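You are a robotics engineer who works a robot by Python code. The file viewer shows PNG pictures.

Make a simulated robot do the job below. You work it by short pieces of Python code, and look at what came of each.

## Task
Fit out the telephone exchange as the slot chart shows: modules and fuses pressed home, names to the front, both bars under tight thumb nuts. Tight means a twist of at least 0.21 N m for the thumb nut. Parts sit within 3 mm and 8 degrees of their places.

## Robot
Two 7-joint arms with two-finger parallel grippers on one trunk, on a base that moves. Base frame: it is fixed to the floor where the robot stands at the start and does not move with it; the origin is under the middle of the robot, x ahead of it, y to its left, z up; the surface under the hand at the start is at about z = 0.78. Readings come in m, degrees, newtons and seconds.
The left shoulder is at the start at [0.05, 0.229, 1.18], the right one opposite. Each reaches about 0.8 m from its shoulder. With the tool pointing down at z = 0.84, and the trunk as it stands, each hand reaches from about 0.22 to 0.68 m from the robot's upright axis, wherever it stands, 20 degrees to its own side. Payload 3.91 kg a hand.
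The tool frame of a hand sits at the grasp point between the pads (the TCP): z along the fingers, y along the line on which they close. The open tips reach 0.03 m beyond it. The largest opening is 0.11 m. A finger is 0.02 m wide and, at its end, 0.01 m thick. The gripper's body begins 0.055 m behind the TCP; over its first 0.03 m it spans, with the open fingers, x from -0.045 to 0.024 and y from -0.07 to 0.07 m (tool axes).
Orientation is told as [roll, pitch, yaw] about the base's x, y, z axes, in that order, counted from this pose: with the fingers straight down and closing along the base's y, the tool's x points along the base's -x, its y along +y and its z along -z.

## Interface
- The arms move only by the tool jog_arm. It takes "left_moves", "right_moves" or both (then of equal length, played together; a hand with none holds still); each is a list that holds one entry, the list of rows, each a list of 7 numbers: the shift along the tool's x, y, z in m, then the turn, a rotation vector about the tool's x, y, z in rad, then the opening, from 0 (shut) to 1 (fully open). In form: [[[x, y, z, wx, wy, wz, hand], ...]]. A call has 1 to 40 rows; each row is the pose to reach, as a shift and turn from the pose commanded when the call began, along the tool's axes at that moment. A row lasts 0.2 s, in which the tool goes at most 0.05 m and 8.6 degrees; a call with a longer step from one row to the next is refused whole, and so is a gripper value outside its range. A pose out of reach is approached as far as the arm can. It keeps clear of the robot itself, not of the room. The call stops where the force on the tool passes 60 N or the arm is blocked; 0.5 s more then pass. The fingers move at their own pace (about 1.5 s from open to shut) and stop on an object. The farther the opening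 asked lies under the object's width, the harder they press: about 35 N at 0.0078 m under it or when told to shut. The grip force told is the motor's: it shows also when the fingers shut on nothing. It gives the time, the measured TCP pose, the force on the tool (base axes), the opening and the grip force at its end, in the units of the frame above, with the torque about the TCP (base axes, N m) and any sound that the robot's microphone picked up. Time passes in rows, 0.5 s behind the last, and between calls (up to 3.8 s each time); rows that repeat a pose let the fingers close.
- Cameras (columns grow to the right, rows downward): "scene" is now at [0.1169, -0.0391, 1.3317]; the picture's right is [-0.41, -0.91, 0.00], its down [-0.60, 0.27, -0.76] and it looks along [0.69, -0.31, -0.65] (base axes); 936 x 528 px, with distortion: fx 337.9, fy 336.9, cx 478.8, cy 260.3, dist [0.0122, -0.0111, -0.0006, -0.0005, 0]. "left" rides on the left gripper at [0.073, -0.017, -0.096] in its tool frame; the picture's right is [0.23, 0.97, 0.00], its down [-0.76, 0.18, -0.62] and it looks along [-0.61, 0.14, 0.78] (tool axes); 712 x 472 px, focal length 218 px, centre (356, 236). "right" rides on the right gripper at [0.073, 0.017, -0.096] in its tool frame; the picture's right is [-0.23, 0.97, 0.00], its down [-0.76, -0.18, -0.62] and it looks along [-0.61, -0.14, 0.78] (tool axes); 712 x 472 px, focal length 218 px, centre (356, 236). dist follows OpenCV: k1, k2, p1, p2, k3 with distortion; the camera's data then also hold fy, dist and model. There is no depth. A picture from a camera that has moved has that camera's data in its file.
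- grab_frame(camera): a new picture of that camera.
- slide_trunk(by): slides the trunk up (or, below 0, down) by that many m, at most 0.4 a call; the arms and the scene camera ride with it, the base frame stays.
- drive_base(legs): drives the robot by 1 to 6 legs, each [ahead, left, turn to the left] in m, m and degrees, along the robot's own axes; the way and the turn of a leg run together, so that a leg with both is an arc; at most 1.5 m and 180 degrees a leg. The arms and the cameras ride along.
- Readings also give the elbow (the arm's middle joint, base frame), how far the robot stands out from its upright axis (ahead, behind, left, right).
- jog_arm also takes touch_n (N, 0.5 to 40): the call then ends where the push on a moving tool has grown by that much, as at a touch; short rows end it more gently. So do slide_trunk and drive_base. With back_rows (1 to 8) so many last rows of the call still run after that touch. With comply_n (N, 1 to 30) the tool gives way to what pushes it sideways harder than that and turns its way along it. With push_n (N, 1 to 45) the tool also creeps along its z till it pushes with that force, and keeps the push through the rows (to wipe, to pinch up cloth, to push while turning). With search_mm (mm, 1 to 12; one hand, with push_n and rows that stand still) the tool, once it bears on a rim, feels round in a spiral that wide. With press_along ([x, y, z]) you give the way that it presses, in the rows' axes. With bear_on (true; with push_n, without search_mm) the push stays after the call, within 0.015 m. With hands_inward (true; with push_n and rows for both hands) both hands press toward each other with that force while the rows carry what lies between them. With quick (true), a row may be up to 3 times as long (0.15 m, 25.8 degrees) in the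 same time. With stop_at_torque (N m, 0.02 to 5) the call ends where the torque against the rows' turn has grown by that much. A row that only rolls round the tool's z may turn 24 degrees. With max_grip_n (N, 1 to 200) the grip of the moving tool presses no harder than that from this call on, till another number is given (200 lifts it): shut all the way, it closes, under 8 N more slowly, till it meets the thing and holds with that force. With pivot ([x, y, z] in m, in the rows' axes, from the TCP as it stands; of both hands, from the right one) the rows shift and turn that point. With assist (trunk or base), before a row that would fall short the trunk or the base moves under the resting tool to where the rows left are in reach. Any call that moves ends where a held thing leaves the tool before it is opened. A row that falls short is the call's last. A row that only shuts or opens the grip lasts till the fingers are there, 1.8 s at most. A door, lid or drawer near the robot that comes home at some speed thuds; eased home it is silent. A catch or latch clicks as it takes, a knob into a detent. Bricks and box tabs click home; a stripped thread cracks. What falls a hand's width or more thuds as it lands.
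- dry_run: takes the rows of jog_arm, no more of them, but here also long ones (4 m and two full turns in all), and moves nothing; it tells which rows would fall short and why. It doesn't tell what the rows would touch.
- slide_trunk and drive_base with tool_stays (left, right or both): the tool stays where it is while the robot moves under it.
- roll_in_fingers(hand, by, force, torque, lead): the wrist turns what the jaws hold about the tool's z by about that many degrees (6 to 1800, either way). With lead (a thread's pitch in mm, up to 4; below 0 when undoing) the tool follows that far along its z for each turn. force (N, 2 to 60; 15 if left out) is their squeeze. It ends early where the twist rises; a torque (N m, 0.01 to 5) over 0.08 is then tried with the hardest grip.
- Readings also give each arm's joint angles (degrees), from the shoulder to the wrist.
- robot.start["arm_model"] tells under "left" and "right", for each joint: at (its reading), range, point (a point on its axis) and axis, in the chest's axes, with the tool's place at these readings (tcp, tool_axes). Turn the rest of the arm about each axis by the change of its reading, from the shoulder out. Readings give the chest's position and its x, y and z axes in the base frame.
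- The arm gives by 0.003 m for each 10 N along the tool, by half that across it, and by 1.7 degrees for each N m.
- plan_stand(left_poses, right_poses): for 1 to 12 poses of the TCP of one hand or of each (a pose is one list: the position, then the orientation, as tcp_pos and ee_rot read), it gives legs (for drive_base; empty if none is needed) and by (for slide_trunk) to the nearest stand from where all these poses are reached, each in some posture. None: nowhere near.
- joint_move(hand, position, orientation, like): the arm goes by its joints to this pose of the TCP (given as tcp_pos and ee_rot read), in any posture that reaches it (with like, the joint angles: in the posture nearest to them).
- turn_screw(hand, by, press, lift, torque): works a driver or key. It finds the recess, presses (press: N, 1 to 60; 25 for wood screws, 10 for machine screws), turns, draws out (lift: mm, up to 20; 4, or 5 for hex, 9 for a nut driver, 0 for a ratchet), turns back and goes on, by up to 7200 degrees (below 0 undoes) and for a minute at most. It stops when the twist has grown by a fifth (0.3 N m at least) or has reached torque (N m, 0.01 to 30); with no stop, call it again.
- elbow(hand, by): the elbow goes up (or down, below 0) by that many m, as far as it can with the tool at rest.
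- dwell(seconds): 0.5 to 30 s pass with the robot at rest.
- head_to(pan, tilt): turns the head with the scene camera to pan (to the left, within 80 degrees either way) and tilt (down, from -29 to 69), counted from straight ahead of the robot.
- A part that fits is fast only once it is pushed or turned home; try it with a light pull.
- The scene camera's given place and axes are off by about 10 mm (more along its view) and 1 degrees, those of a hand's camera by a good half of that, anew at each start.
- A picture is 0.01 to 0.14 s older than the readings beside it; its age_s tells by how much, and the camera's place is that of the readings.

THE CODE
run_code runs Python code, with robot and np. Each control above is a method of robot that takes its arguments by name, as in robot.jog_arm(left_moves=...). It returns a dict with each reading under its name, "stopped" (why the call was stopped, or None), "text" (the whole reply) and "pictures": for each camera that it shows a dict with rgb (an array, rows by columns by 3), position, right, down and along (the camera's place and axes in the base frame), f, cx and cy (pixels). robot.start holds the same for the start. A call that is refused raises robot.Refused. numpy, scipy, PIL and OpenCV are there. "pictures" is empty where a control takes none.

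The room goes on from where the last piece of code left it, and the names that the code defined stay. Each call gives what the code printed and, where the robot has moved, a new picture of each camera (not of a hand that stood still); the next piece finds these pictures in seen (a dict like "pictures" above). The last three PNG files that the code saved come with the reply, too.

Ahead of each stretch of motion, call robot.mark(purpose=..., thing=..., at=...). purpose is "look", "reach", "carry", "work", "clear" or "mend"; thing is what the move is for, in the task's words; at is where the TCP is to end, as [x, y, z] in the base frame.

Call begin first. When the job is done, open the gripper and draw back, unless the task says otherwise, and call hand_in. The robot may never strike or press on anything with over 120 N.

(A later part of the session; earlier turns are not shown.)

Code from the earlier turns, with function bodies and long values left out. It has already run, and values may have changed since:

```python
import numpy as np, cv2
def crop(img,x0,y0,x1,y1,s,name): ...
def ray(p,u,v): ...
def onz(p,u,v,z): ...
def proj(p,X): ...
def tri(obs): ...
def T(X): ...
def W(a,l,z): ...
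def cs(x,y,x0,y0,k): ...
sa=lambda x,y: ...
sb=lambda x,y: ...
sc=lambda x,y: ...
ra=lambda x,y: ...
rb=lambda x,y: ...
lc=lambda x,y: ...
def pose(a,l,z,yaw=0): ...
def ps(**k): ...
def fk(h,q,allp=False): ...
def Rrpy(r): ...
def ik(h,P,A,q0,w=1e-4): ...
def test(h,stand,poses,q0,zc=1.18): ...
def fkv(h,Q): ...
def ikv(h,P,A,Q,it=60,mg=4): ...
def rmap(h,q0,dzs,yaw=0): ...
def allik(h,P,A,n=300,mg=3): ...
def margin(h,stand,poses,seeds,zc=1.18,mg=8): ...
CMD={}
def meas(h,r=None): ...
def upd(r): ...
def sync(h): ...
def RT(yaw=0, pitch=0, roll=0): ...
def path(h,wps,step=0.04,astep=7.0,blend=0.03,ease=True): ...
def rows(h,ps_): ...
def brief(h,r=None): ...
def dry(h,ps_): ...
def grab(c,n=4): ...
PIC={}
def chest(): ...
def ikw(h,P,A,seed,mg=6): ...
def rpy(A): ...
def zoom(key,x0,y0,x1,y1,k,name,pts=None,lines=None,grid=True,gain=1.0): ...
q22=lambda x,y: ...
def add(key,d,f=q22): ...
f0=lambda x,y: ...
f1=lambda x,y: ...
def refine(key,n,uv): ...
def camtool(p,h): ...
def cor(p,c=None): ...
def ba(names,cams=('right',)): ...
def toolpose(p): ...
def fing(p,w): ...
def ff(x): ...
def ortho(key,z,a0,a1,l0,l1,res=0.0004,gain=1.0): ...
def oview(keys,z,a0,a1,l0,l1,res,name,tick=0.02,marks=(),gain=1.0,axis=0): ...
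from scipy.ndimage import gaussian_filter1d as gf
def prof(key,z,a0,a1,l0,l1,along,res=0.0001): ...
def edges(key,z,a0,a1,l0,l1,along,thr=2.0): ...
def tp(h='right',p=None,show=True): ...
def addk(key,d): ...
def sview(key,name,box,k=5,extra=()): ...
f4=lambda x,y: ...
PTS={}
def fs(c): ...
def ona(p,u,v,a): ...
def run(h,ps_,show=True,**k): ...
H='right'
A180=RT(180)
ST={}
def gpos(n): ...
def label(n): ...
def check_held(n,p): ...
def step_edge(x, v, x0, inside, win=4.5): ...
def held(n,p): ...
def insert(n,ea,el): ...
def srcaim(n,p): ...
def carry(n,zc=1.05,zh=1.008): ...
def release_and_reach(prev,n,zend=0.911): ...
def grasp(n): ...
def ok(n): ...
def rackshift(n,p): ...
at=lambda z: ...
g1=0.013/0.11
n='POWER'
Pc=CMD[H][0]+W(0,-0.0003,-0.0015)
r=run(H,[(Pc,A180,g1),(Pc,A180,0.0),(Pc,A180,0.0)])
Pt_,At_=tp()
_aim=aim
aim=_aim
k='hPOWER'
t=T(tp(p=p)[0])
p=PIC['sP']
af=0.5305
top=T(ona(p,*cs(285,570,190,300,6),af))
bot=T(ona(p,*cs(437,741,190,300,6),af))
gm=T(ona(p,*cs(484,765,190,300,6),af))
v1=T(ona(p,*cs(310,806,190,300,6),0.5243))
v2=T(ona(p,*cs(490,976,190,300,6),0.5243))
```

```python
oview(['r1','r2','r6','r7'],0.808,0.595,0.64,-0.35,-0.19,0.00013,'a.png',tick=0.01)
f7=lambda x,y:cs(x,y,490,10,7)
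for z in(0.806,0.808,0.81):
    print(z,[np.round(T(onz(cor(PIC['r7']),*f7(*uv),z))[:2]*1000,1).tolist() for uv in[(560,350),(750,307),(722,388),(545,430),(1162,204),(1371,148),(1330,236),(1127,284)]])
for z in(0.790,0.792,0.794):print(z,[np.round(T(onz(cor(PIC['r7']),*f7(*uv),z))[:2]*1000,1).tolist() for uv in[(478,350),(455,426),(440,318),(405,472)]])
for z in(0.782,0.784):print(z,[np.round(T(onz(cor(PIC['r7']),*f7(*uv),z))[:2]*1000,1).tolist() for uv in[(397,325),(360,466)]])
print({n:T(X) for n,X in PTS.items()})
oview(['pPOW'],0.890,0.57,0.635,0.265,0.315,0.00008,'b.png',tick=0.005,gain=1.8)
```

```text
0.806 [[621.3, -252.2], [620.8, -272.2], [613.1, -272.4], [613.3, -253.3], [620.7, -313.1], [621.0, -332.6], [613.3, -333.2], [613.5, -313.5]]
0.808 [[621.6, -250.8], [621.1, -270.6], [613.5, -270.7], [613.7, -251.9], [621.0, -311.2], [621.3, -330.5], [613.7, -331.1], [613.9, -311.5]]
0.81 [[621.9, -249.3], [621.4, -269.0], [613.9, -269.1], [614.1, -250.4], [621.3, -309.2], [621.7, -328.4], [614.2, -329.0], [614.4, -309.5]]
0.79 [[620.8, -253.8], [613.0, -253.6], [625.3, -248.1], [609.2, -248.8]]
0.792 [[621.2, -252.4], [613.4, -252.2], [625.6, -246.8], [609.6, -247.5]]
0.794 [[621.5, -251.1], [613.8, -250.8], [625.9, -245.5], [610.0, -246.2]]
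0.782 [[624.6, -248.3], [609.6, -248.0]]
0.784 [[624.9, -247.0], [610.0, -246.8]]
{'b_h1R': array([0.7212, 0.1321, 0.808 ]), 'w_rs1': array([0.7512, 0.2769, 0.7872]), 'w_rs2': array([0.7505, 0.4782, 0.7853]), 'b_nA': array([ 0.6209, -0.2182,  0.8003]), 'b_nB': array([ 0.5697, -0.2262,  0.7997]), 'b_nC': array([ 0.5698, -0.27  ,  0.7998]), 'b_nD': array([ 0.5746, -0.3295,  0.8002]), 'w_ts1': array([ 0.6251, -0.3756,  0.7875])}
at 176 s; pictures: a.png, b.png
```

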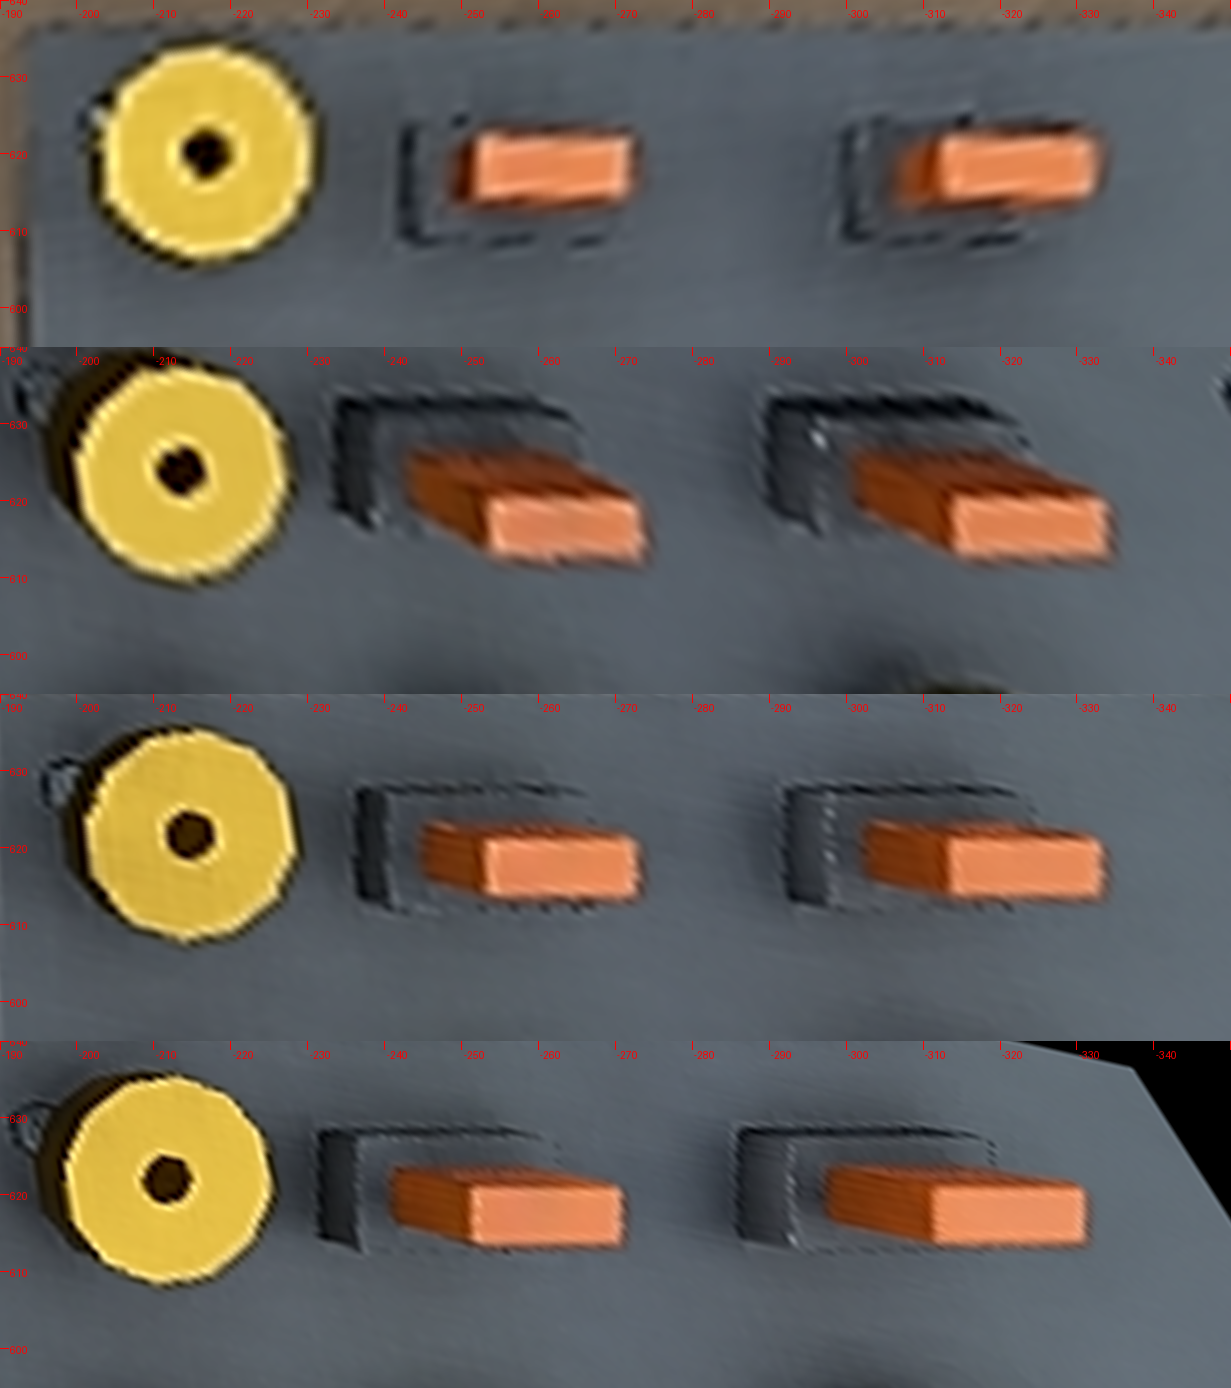

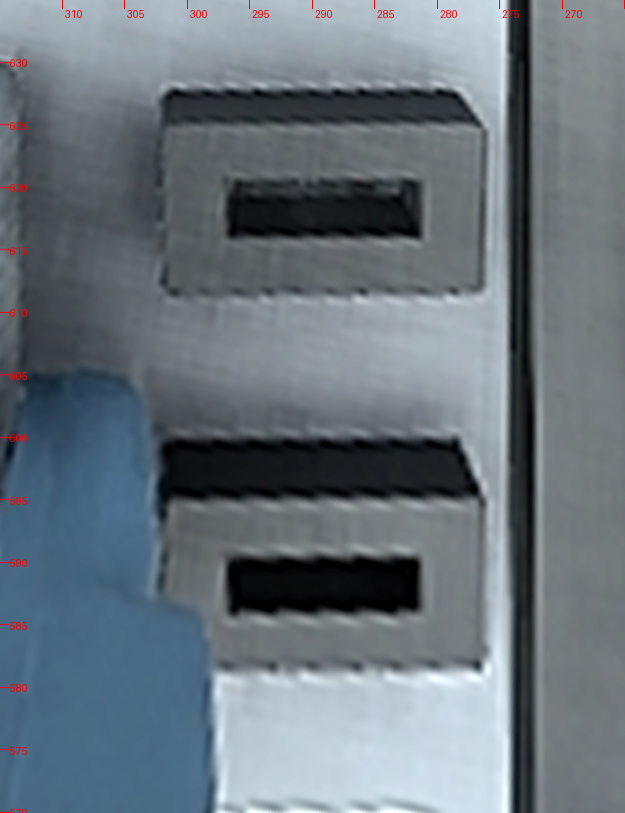

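```python
Pc=CMD[H][0].copy()+W(0,0.0015,0);Pc[2]=0.9147-0.0116;CMD[H][0][2]=Pc[2];t=T(Pc);g2=0.0152/0.11;FO_=0.028/0.11
robot.mark(purpose='clear',thing='POWER module',at=list(map(float,W(t[0],t[1],0.96))))
r=run(H,[(Pc,A180,g2)]);tp()
FU=[(0.6178,-0.2625),(0.6178,-0.3225)]
Ph=W(FU[0][0]+0.001,FU[0][1],0.86)
pl=path(H,[(W(t[0],t[1],0.975),A180,g2),(W(0.61,-0.10,0.975),A180,FO_),(W(0.618,-0.255,0.93),A180,FO_),(Ph,A180,FO_)],blend=[0.025,0.08,0.04],step=0.045)
d=robot.dry_run(right_moves=[rows(H,pl)]);assert 'every row' in d['text'],d['text']
robot.mark(purpose='reach',thing='first fuse',at=list(map(float,W(*FU[0],0.828))))
r=run(H,pl);tp()
PIC['f1']=grab(H,3)
oview(['f1'],0.807,0.54,0.65,-0.39,-0.19,0.00013,'a.png',tick=0.01)
```

```text
right t=177.0 P [0.5928 0.3196 0.9114] rpy [ -0.1   0.2 180. ] F [-0.9 -4.7 22.9] M [-0.11  0.19  0.06] w 0.0152 g 2.0 q [  96.  -11. -113.   66.  -74.   71.   92.] stop: None
 true [0.5911 0.3199 0.9106] [ -0.15   0.21 179.99] true-cmd mm [-1.5  1.9  7.5] deg [ 0.15 -0.21 -0.01]
right t=181.1 P [ 0.6186 -0.2613  0.857 ] rpy [  -0.2   -0.2 -179.9] F [-0.3 -0.2 -0.7] M [-0.04 -0.04 -0.02] w 0.0281 g 0.0 q [ 101.  100. -126.  120. -104.   69.   43.] stop: None
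 true [ 0.6162 -0.2615  0.8567] [  -0.08   -0.26 -179.92] true-cmd mm [-2.6  1.  -3.3] deg [0.08 0.26 0.08]
at 181 s; pictures: scene, right, a.png
```

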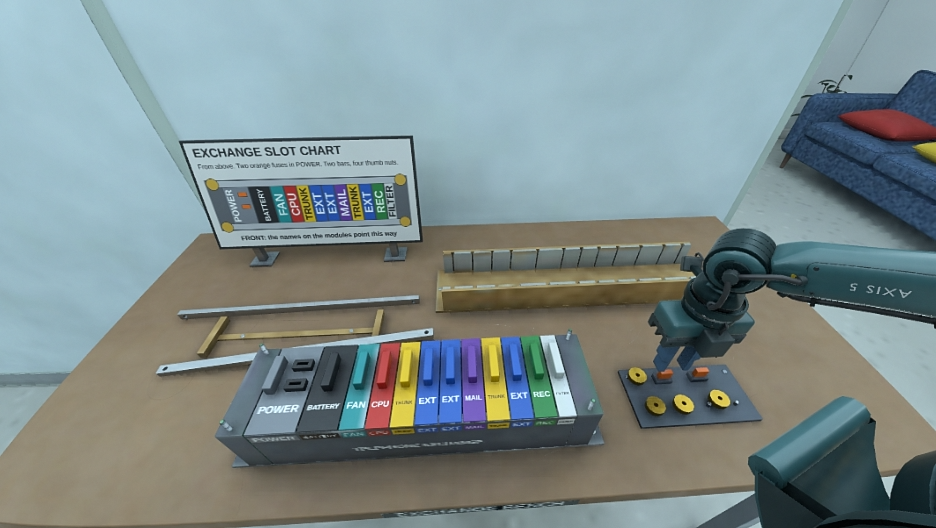

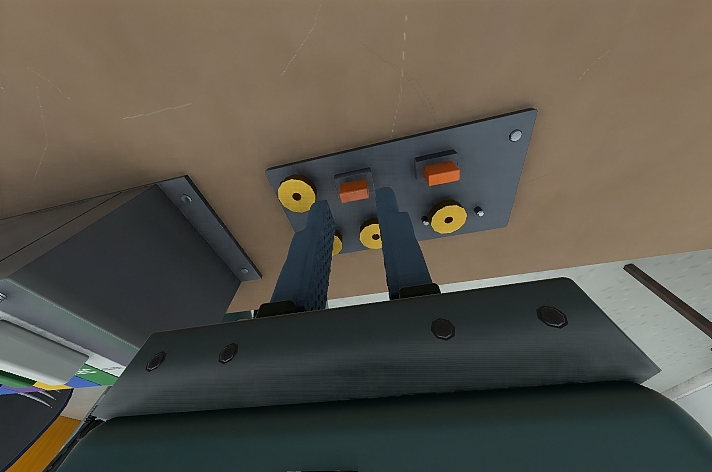

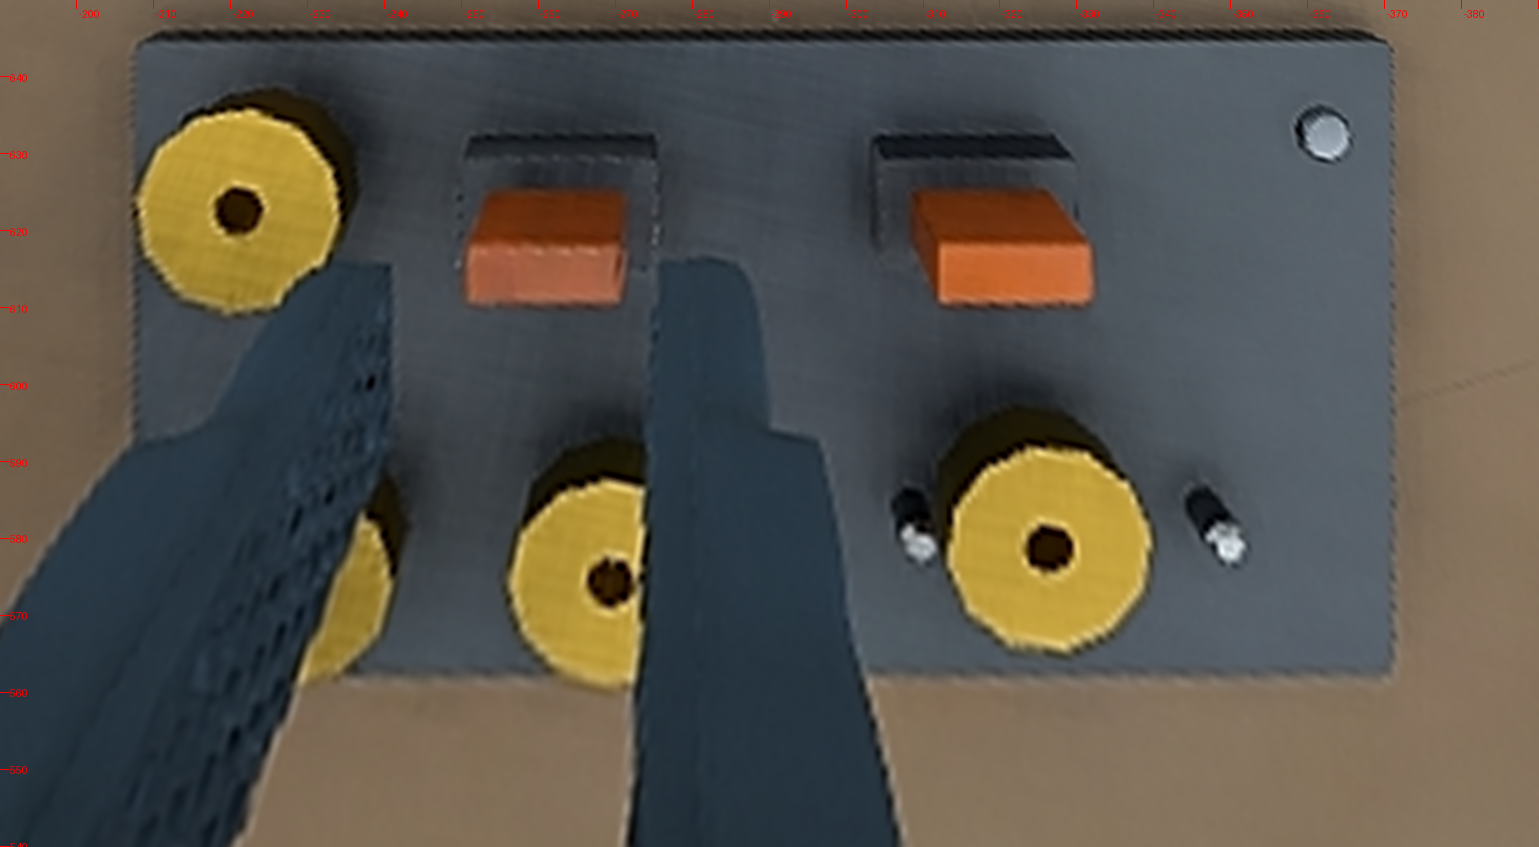

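```python
Pc=CMD[H][0]+W(0,0,-0.027)
r=run(H,path(H,[(Pc,A180,FO_)],step=0.018));t=T(tp()[0])
PIC['f1b']=grab(H,3)
def fusetop(k,z,a,l_):
    x,v=prof(k,z,a-0.002,a+0.002,l_-0.016,l_+0.016,'l');return edges(k,z,a-0.002,a+0.002,l_-0.016,l_+0.016,'l',2.5)[0],edges(k,z,a-0.012,a+0.016,l_-0.004,l_+0.004,'a',1.5)[0]
for z in(0.808,0.810):print(z,fusetop('f1b',z,0.616,-0.2615),fusetop('f1b',z,0.616,-0.3215))
oview(['f1b'],0.809,0.59,0.65,-0.35,-0.19,0.00012,'a.png',tick=0.01)
```

```text
right t=182.0 P [ 0.6176 -0.2621  0.8297] rpy [  -0.2   -0.2 -179.9] F [ 0.5 -0.1 -1.1] M [-0.   -0.02  0.01] w 0.0281 g 0.0 q [  98.   97. -129.  117. -106.   63.   45.] stop: None
 true [ 0.6149 -0.2618  0.8298] [  -0.15   -0.26 -179.92] true-cmd mm [-3.9  0.7 -3.2] deg [0.15 0.26 0.08]
0.808 (array([-248.8, -250.4, -270.2]), array([630.1, 626.3, 617.7, 610.4])) (array([-309.4, -312.3, -331.9]), array([630.5, 626.3, 618. , 610.3]))
0.81 (array([-249.4, -251.8, -270.3]), array([631.1, 627.4, 619. , 611.8])) (array([-310.5, -311.8, -330.9]), array([631.5, 627.4, 619.3, 611.8]))
at 182 s; pictures: scene, right, a.png
```

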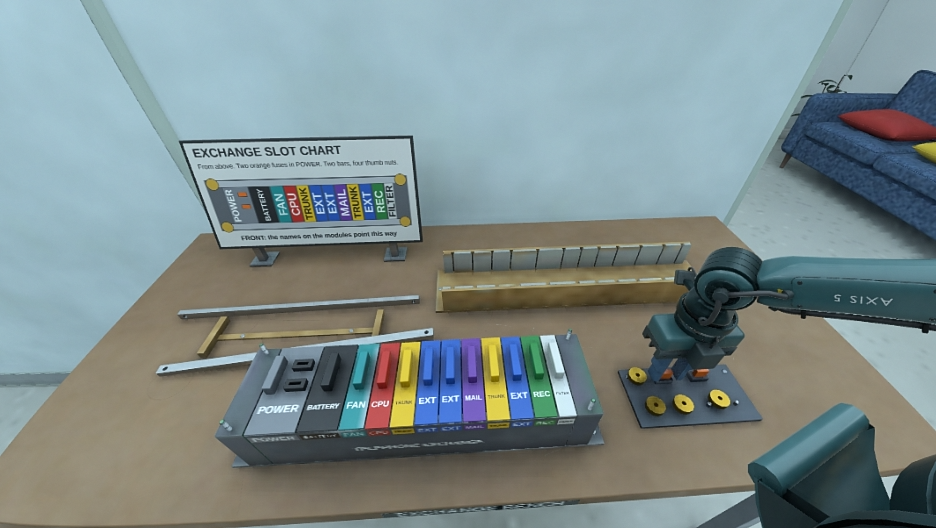

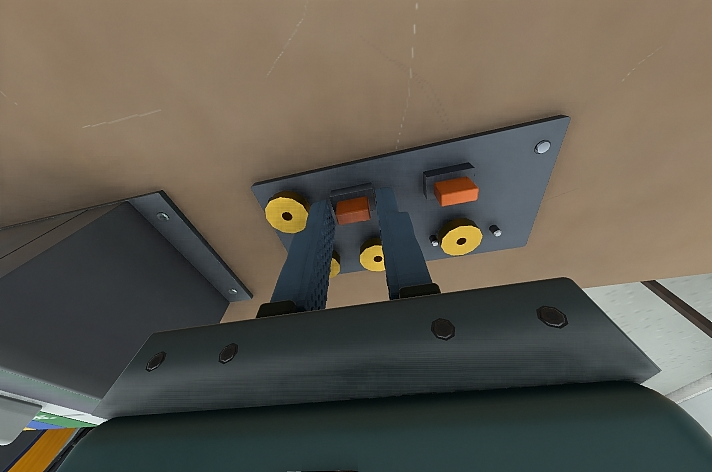

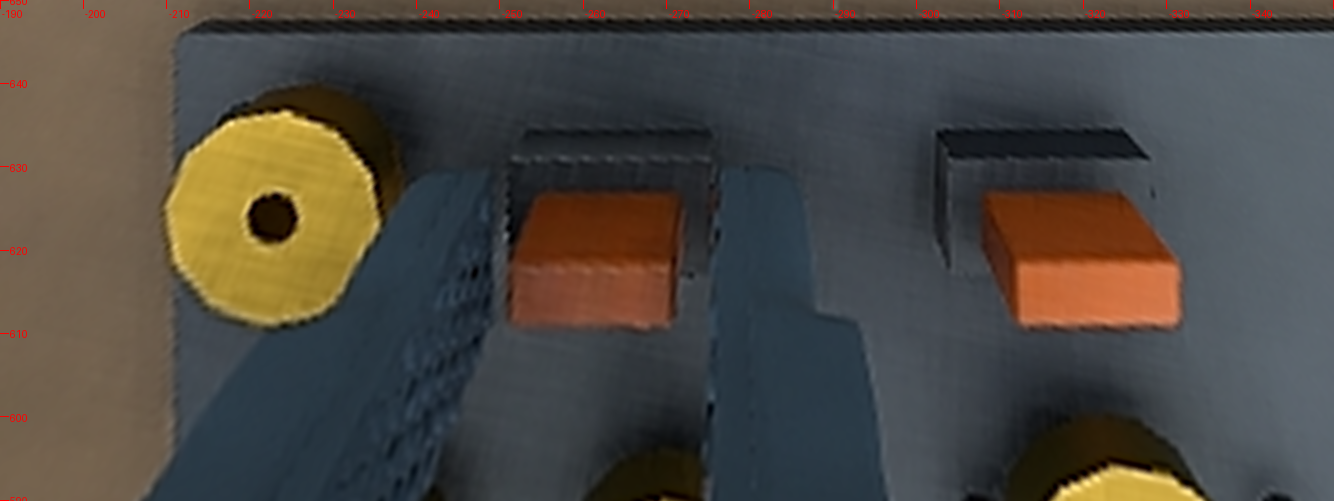

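```python
Pc=CMD[H][0]+W(0.0008,0.0006,0)
r=run(H,[(Pc,A180,FO_*0.85),(Pc,A180,0),(Pc,A180,0)]);tp();assert 0.017<r['right_width']<0.022
PIC['f1c']=grab(H,3)
t=T(Pc);SK_=[(0.5861,0.2889),(0.6161,0.2889)]
Ph=W(SK_[0][0]+0.002,SK_[0][1]-0.001,0.950)
pl=path(H,[(W(t[0],t[1],0.89),A180,0),(W(0.612,-0.20,0.975),A180,0),(W(0.59,0.275,0.98),A180,0),(Ph,A180,0)],blend=[0.03,0.06,0.02],step=0.042)
pl=[(Pc+[0,0,0.008],A180,0)]+pl
d=robot.dry_run(right_moves=[rows(H,pl)]);assert 'every row' in d['text'],d['text']
robot.mark(purpose='carry',thing='first fuse',at=list(map(float,W(*SK_[0],0.926))))
r=run(H,pl);tp()
PIC['f1d']=grab(H,4);PIC['sf1']=grab('scene',4)
zoom('f1d',290,120,420,260,8,'a.png',gain=1.5);zoom('sf1',250,330,330,410,12,'b.png',gain=1.5);zoom('f1c',290,120,420,260,8,'c.png',gain=1.5)
```

```text
right t=182.9 P [ 0.6169 -0.2596  0.8312] rpy [  -0.2   -0.2 -179.9] F [-0.4  0.6  0.3] M [-0.01  0.01 -0.04] w 0.0189 g 35.2 q [  98.   96. -129.  117. -106.   63.   45.] stop: None
   {'left_mean force': [0.09, -0.21, -0.14], 'right_mean force': [-0.84, 0.24, -0.23]}
 true [ 0.616  -0.2617  0.8308] [  -0.11   -0.22 -179.88] true-cmd mm [-3.6  0.2 -2.2] deg [0.11 0.22 0.12]
right t=187.1 P [0.5877 0.2901 0.9456] rpy [  -0.2    0.1 -179.8] F [-0.8 -1.  -0.2] M [0.   0.02 0.02] w 0.0189 g 35.5 q [  93.   -2. -100.   77.  -84.   80.   98.] stop: None
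 true [0.5867 0.2908 0.9461] [  -0.03    0.01 -179.99] true-cmd mm [-1.4  2.9 -3.9] deg [ 0.03 -0.01  0.01]
at 187 s; pictures: scene, right, a.png, b.png, c.png
```

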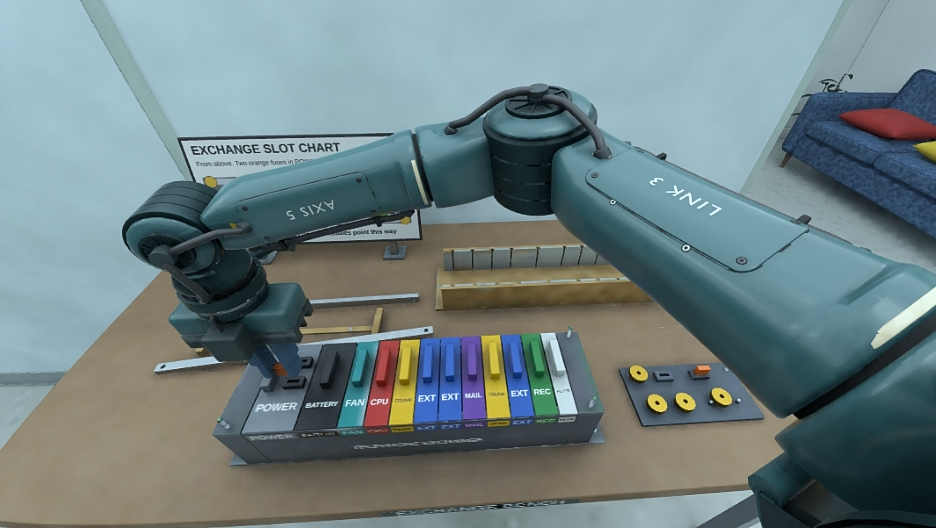

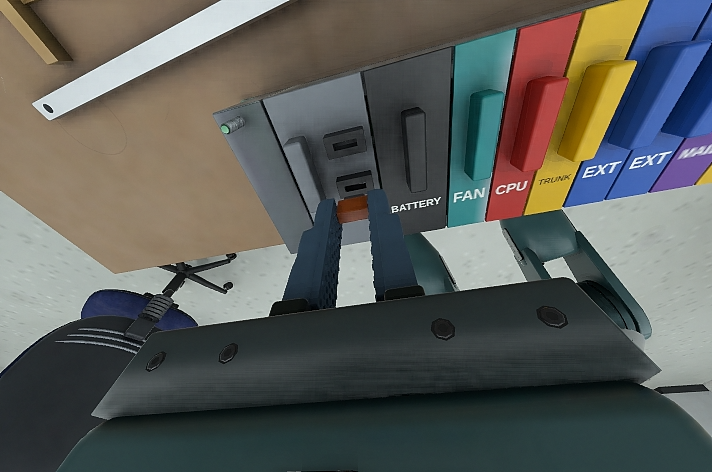

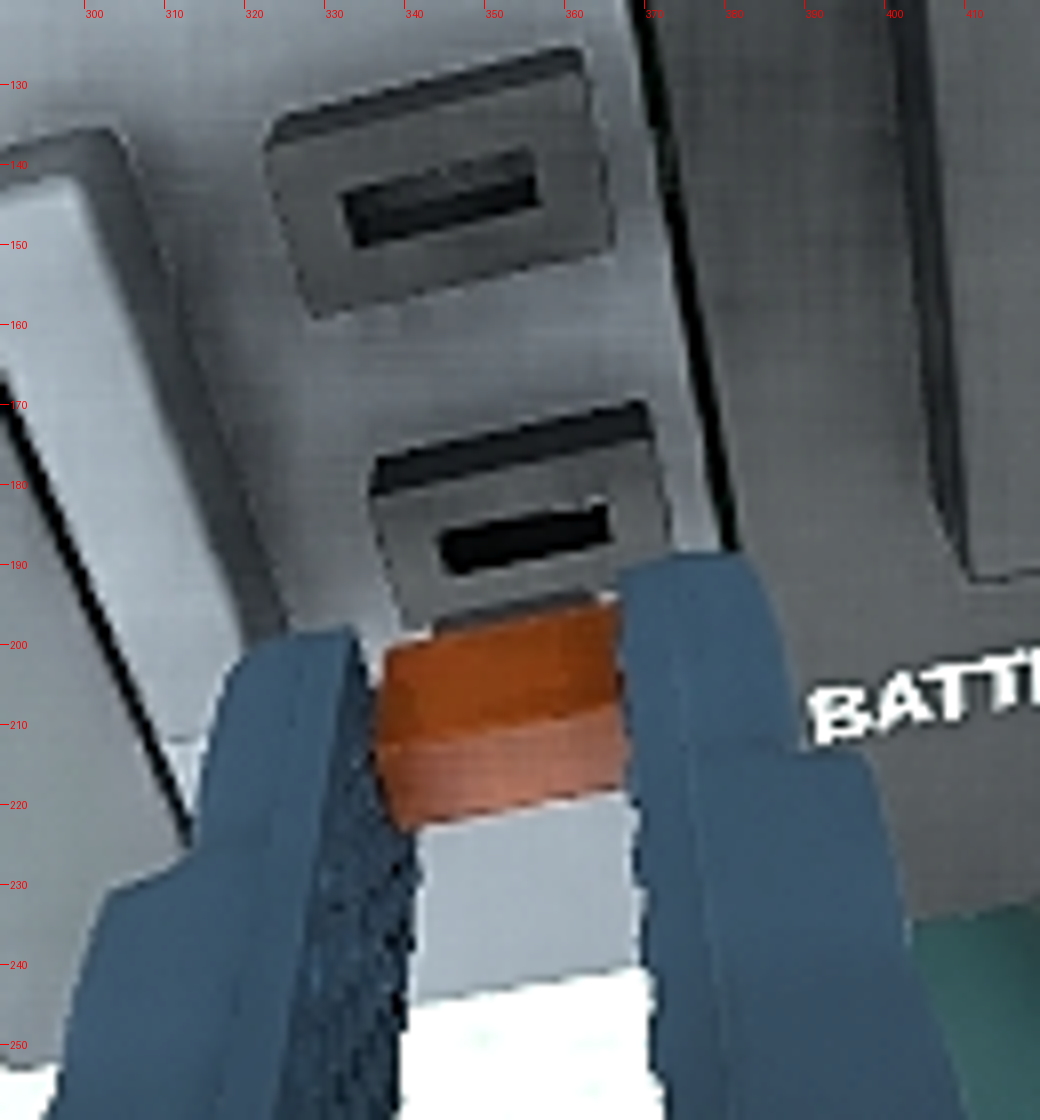

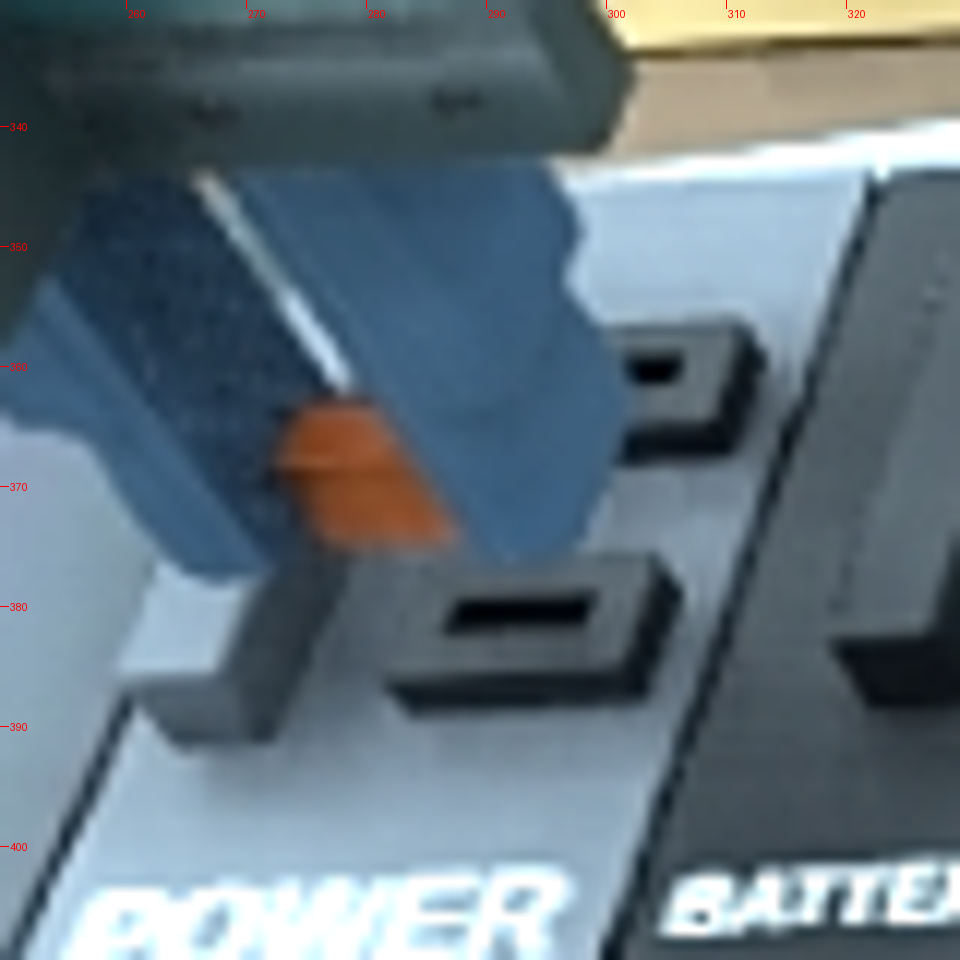

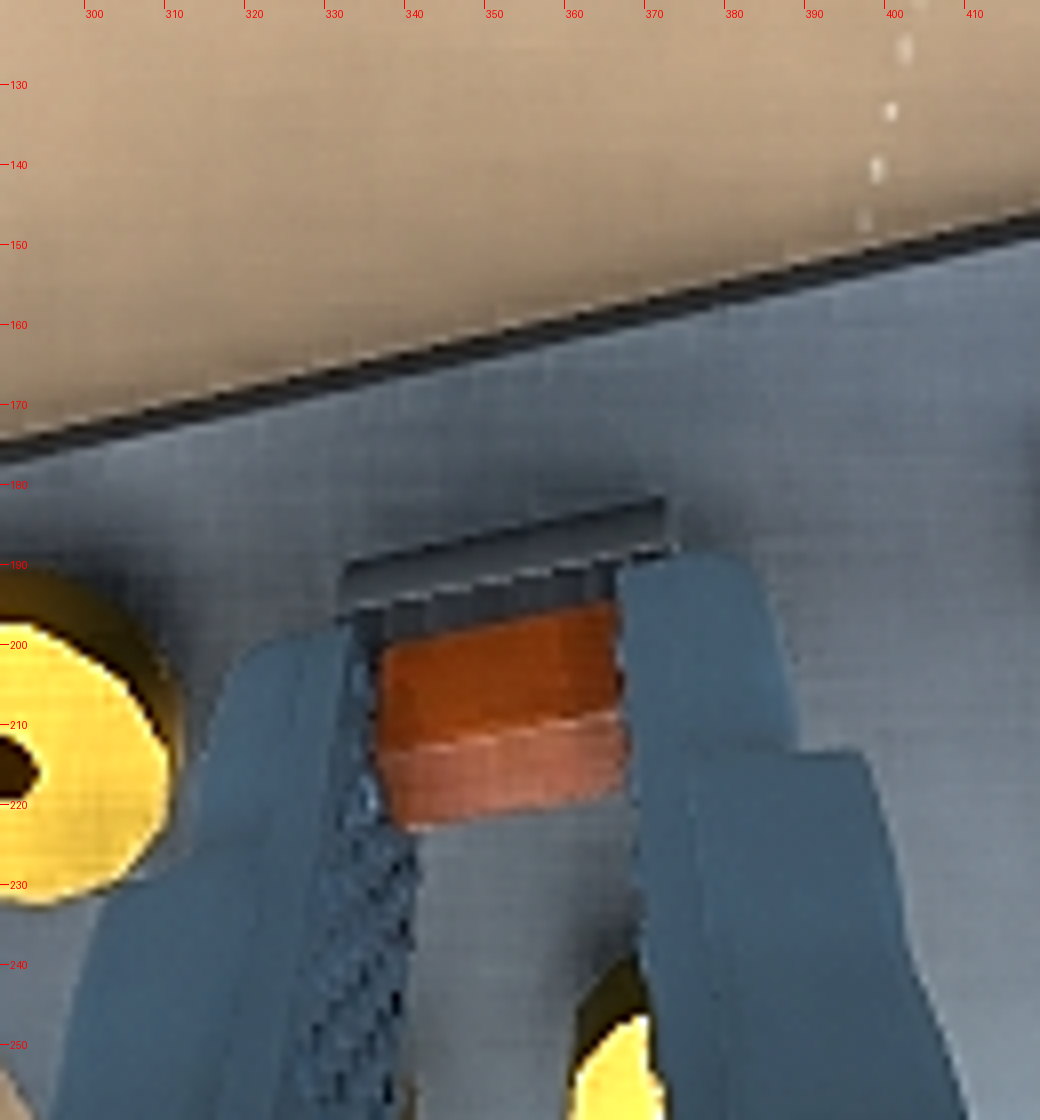

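```python
GAPS=np.array([270.9,220.9,188.9,158.9,128.9,98.9,68.85,38.8,8.75,-21.35,-51.5])
def rackloc(k,arow=(0.630,0.640),show=True):
    p=PIC[k] if isinstance(k,str) else k;c=T(cor(p)['position'])*1000;z=0.8805;xs=[];gs=[]
    for g in GAPS:
        uv=proj(cor(p),[W(arow[0],g/1000,z),W(arow[1],g/1000,z)])
        if uv.min()<3 or uv[:,0].max()>708 or abs(g-c[1])>190:continue
        x,v=prof(p,z,*arow,g/1000-0.007,g/1000+0.007,'l');m=gf(v.max(1),3);j=np.argmin(m[15:-15])+15;xs.append(x[j]*1000);gs.append(g)
    xs=np.array(xs);gs=np.array(gs);s,b=np.polyfit(gs,xs,1);zt=c[2]-(c[2]-880.5)/s
    dl=c[1]+(s*c[1]+b-c[1])/s-c[1]
    if show:print(' gaps',np.round(xs-s*gs-b,1),'plate z in this frame %.1f  l shift %.1f'%(zt,dl))
    return zt/1000,dl/1000
t=T(tp(p=PIC['f1c'])[0])
for z in(0.811,0.812):print(z,fusetop('f1c',z,0.616,-0.2615),fusetop('f1c',z,0.616,-0.3215))
t=T(tp(p=PIC['f1d'])[0]);zt,dl=rackloc('f1d')
for dz in(0.009,0.010,0.011):
    print(dz,'slots a',edges('f1d',zt+dz,0.575,0.635,0.285,0.293,'a',4)[0],'l',edges('f1d',zt+dz,0.587,0.590,0.272,0.305,'l',4)[0],edges('f1d',zt+dz,0.616,0.618,0.272,0.305,'l',3)[0])
print('back edge',edges('f1d',zt,0.64,0.66,0.28,0.30,'a',1.5))
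zt2,dl2=rackloc('pPOW',arow=(0.630,0.636))
for dz in(0.009,0.010,0.011):print(dz,'slots a',edges('pPOW',zt2+dz,0.575,0.635,0.285,0.293,'a',4)[0],'back',edges('pPOW',zt2,0.64,0.66,0.28,0.30,'a',1.5)[0])
```

```text
true [ 0.616  -0.2617  0.8308] [  -0.11   -0.22 -179.88] true-cmd mm [  27.9 -549.6 -119.2] deg [0.11 0.22 0.12]
0.811 (array([-251.3, -269.6]), array([629.2, 620.7, 613.7])) (array([-312.4, -331.4]), array([628.5, 620.4, 613. ]))
0.812 (array([-251.5]), array([629.7, 621.3, 614.4])) (array([-312.1, -330.9]), array([629.1, 621. , 613.7]))
 true [0.5867 0.2908 0.9461] [  -0.03    0.01 -179.99] true-cmd mm [-1.4  2.9 -3.9] deg [ 0.03 -0.01  0.01]
 gaps [-0.1 -0.   0.3 -0.2  0. ] plate z in this frame 879.7  l shift 1.3
0.009 slots a [626.6 615.6 610.9 598.1 594.6 589.8 585.5 581.8] l [297.9 282.4 276.8 273.1] [297.9 282.5 276.7 272.9]
0.01 slots a [626.8 615.9 611.2 598.5 595.1 590.2 586.  582.3] l [297.8 282.4 276.7 273.1] [297.8 282.5 276.7 272.9]
0.011 slots a [627.1 616.2 611.5 598.9 595.5 590.7 586.5 582.8] l [297.6 282.3 276.7 273.1] [297.6 282.4 276.7 273. ]
back edge (array([653.5, 651.6]), array([2.9, 7.8]))
 gaps [-1.3  1.2  2.3 -2.2] plate z in this frame 885.1  l shift 2.2
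0.009 slots a [629.1 626.5 622.2 617.7 613.2 602.2 597.6 593.1 588.8 584.2] back [652.5]
0.01 slots a [629.4 626.8 622.6 618.2 613.7 602.7 598.2 593.7 589.5 585. ] back [652.5]
0.011 slots a [629.8 627.1 622.9 618.6 614.1 603.3 598.8 594.4 590.1 585.7] back [652.5]
at 187 s; pictures: none, as the robot has not moved
```

```python
Pc=CMD[H][0]+W(-0.0005,-0.0005,0);dz=CMD[H][0][2]-0.9461;at=lambda z:np.r_[Pc[:2],z+dz]
r=run(H,[(at(z),A180,0) for z in(0.941,0.936,0.933,0.930,0.927,0.924,0.922)],touch_n=4);tp()
PIC['f1e']=grab(H,3);zt,dl=rackloc('f1e');zoom('f1e',290,120,420,260,8,'a.png',gain=1.5)
```

```text
right t=188.9 P [0.5856 0.2882 0.9301] rpy [  -0.3    0.1 -179.8] F [ 1.   0.9 -2.1] M [ 0.03 -0.01 -0.01] w 0.0189 g 34.8 q [  92.   -2. -102.   77.  -86.   79.   98.] stop: stopped in row 6 (right hand): the force on the tool changed by as much as was asked; the commanded pose now lies on the row's line, as far along as the tool got
   {'stopped in row 6 (right hand)': "the force on the tool changed by as much as was asked; the commanded pose now lies on the row's line, as far along as the tool got"}
 true [0.5847 0.2875 0.9315] [  -0.05    0.05 -179.92] true-cmd mm [-2.9  0.1  0. ] deg [ 0.05 -0.05  0.08]
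 gaps [-0.1 -0.1  0.4 -0.2 -0. ] plate z in this frame 880.9  l shift -0.7
at 189 s; pictures: scene, right, a.png
```

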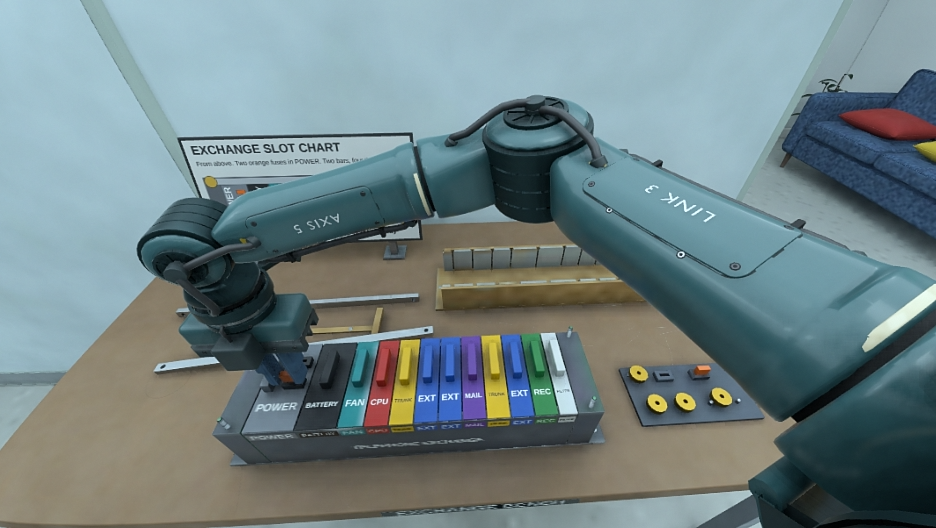

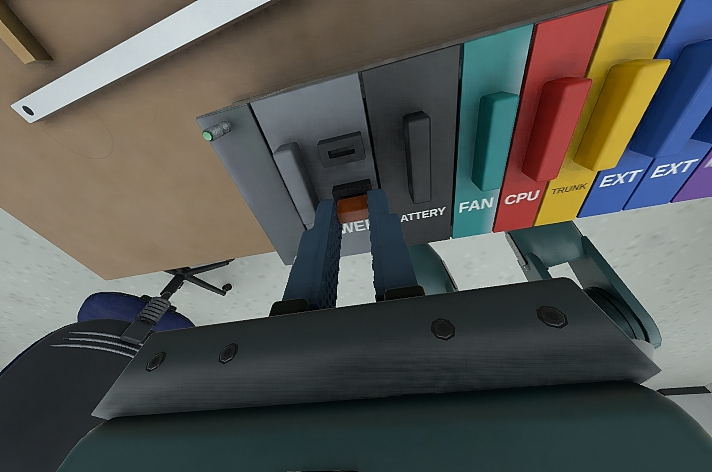

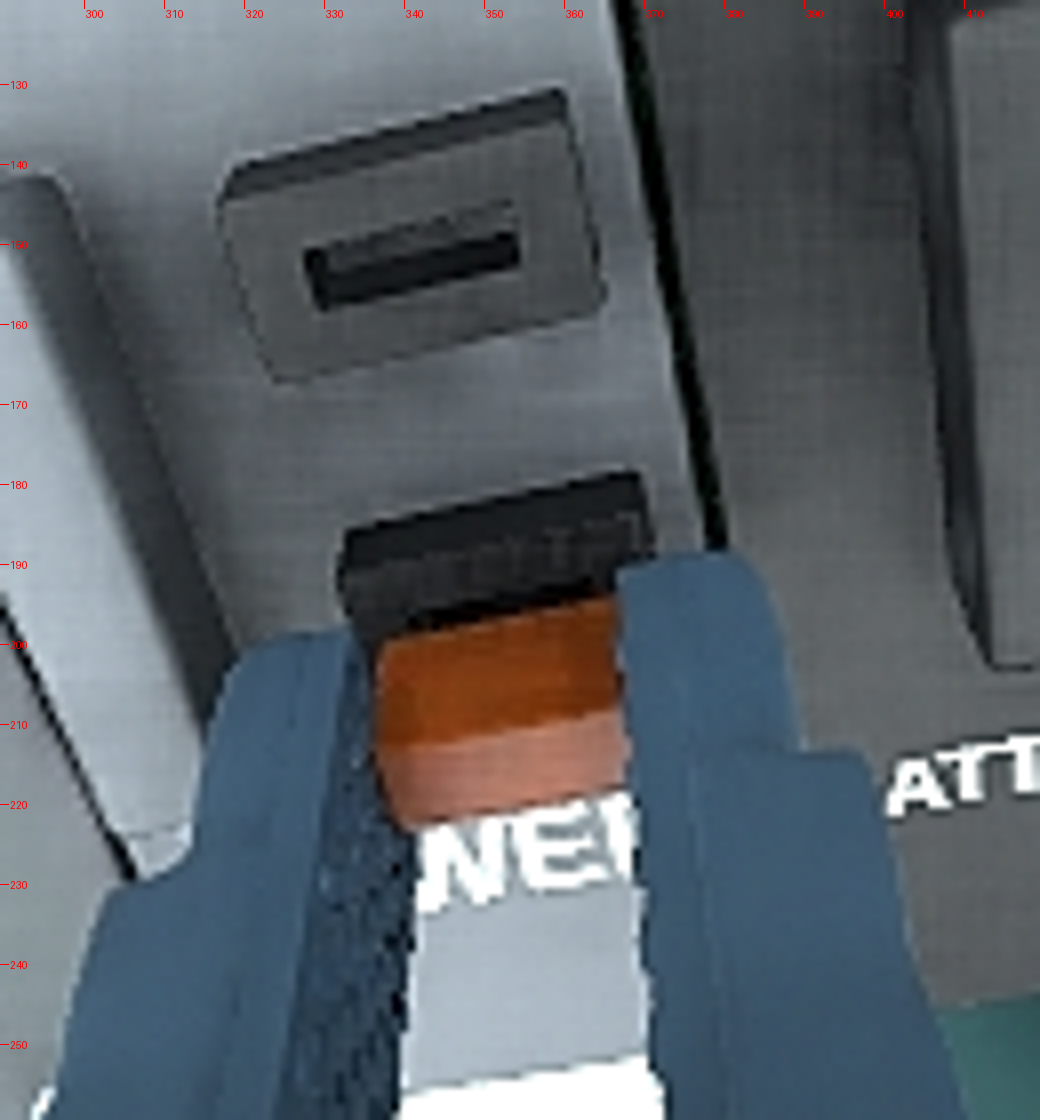

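```python
def fusecheck(k,sock,inh):
    t=T(tp(p=PIC[k],show=False)[0]);zt,dl=rackloc(k)
    b=edges(k,zt,0.64,0.66,0.28,0.30,'a',3);ba_=b[0][np.argmax(b[1])]
    print(' back edge',b,'TCP over plate %.1f'%((t[2]-zt)*1000))
    print(' socket a %.1f l %.1f | fuse a %.1f l %.1f'%(ba_-62+(-2,28)[sock],288.9+dl*1000,t[0]*1000+inh,t[1]*1000))
    return (ba_-62+(-2,28)[sock])/1000-t[0]-inh/1000,0.2889+dl-t[1],t[2]-zt
fusecheck('f1d',0,1.6);fusecheck('f1e',0,1.6)
print(edges('f1e',zt+0.0087,0.59,0.635,0.285,0.293,'a',3)[0],edges('f1e',zt+0.0087,0.613,0.615,0.272,0.305,'l',3)[0])
```

```text
gaps [-0.1 -0.   0.3 -0.2  0. ] plate z in this frame 879.7  l shift 1.3
 back edge (array([651.6]), array([7.8])) TCP over plate 66.4
 socket a 587.6 l 290.2 | fuse a 588.3 l 290.8
 gaps [-0.1 -0.1  0.4 -0.2 -0. ] plate z in this frame 880.9  l shift -0.7
 back edge (array([650.3]), array([7.6])) TCP over plate 50.6
 socket a 586.3 l 288.2 | fuse a 586.3 l 287.5
[625.4 623.3 618.9 616.8 614.2 597.1] [274.7]
at 189 s; pictures: none, as the robot has not moved
```

```python
robot.mark(purpose='work',thing='first fuse (press home)',at=list(map(float,W(*SK_[0],0.924))))
Pc=CMD[H][0]+W(0.0003,0.0004,-0.002)
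r=run(H,[(Pc,A180,0)]*5,push_n=16);tp()
PIC['f1f']=grab(H,3);fusecheck('f1f',0,1.6);zoom('f1f',290,120,420,260,8,'a.png',gain=1.5)
```

```text
right t=190.0 P [0.5867 0.2879 0.9257] rpy [ -0.2   0.2 180. ] F [ 0.5 -2.9 16.9] M [-0.12  0.01  0.03] w 0.0189 g 34.4 q [  91.   -2. -102.   77.  -86.   78.   98.] stop: None
   {'left_mean force': [0.03, -0.15, -0.03], 'right_mean force': [-0.65, -1.39, 12.1], 'heard': 'snap'}
 true [0.5847 0.2879 0.9267] [  -0.2     0.12 -179.97] true-cmd mm [-3.2  0.1  0. ] deg [ 0.2  -0.12  0.03]
 gaps [-0.  -0.1  0.3 -0.2  0. ] plate z in this frame 881.1  l shift -0.6
 back edge (array([650.2]), array([7.6])) TCP over plate 45.6
 socket a 586.2 l 288.3 | fuse a 586.3 l 287.9
at 190 s; pictures: scene, right, a.png
```

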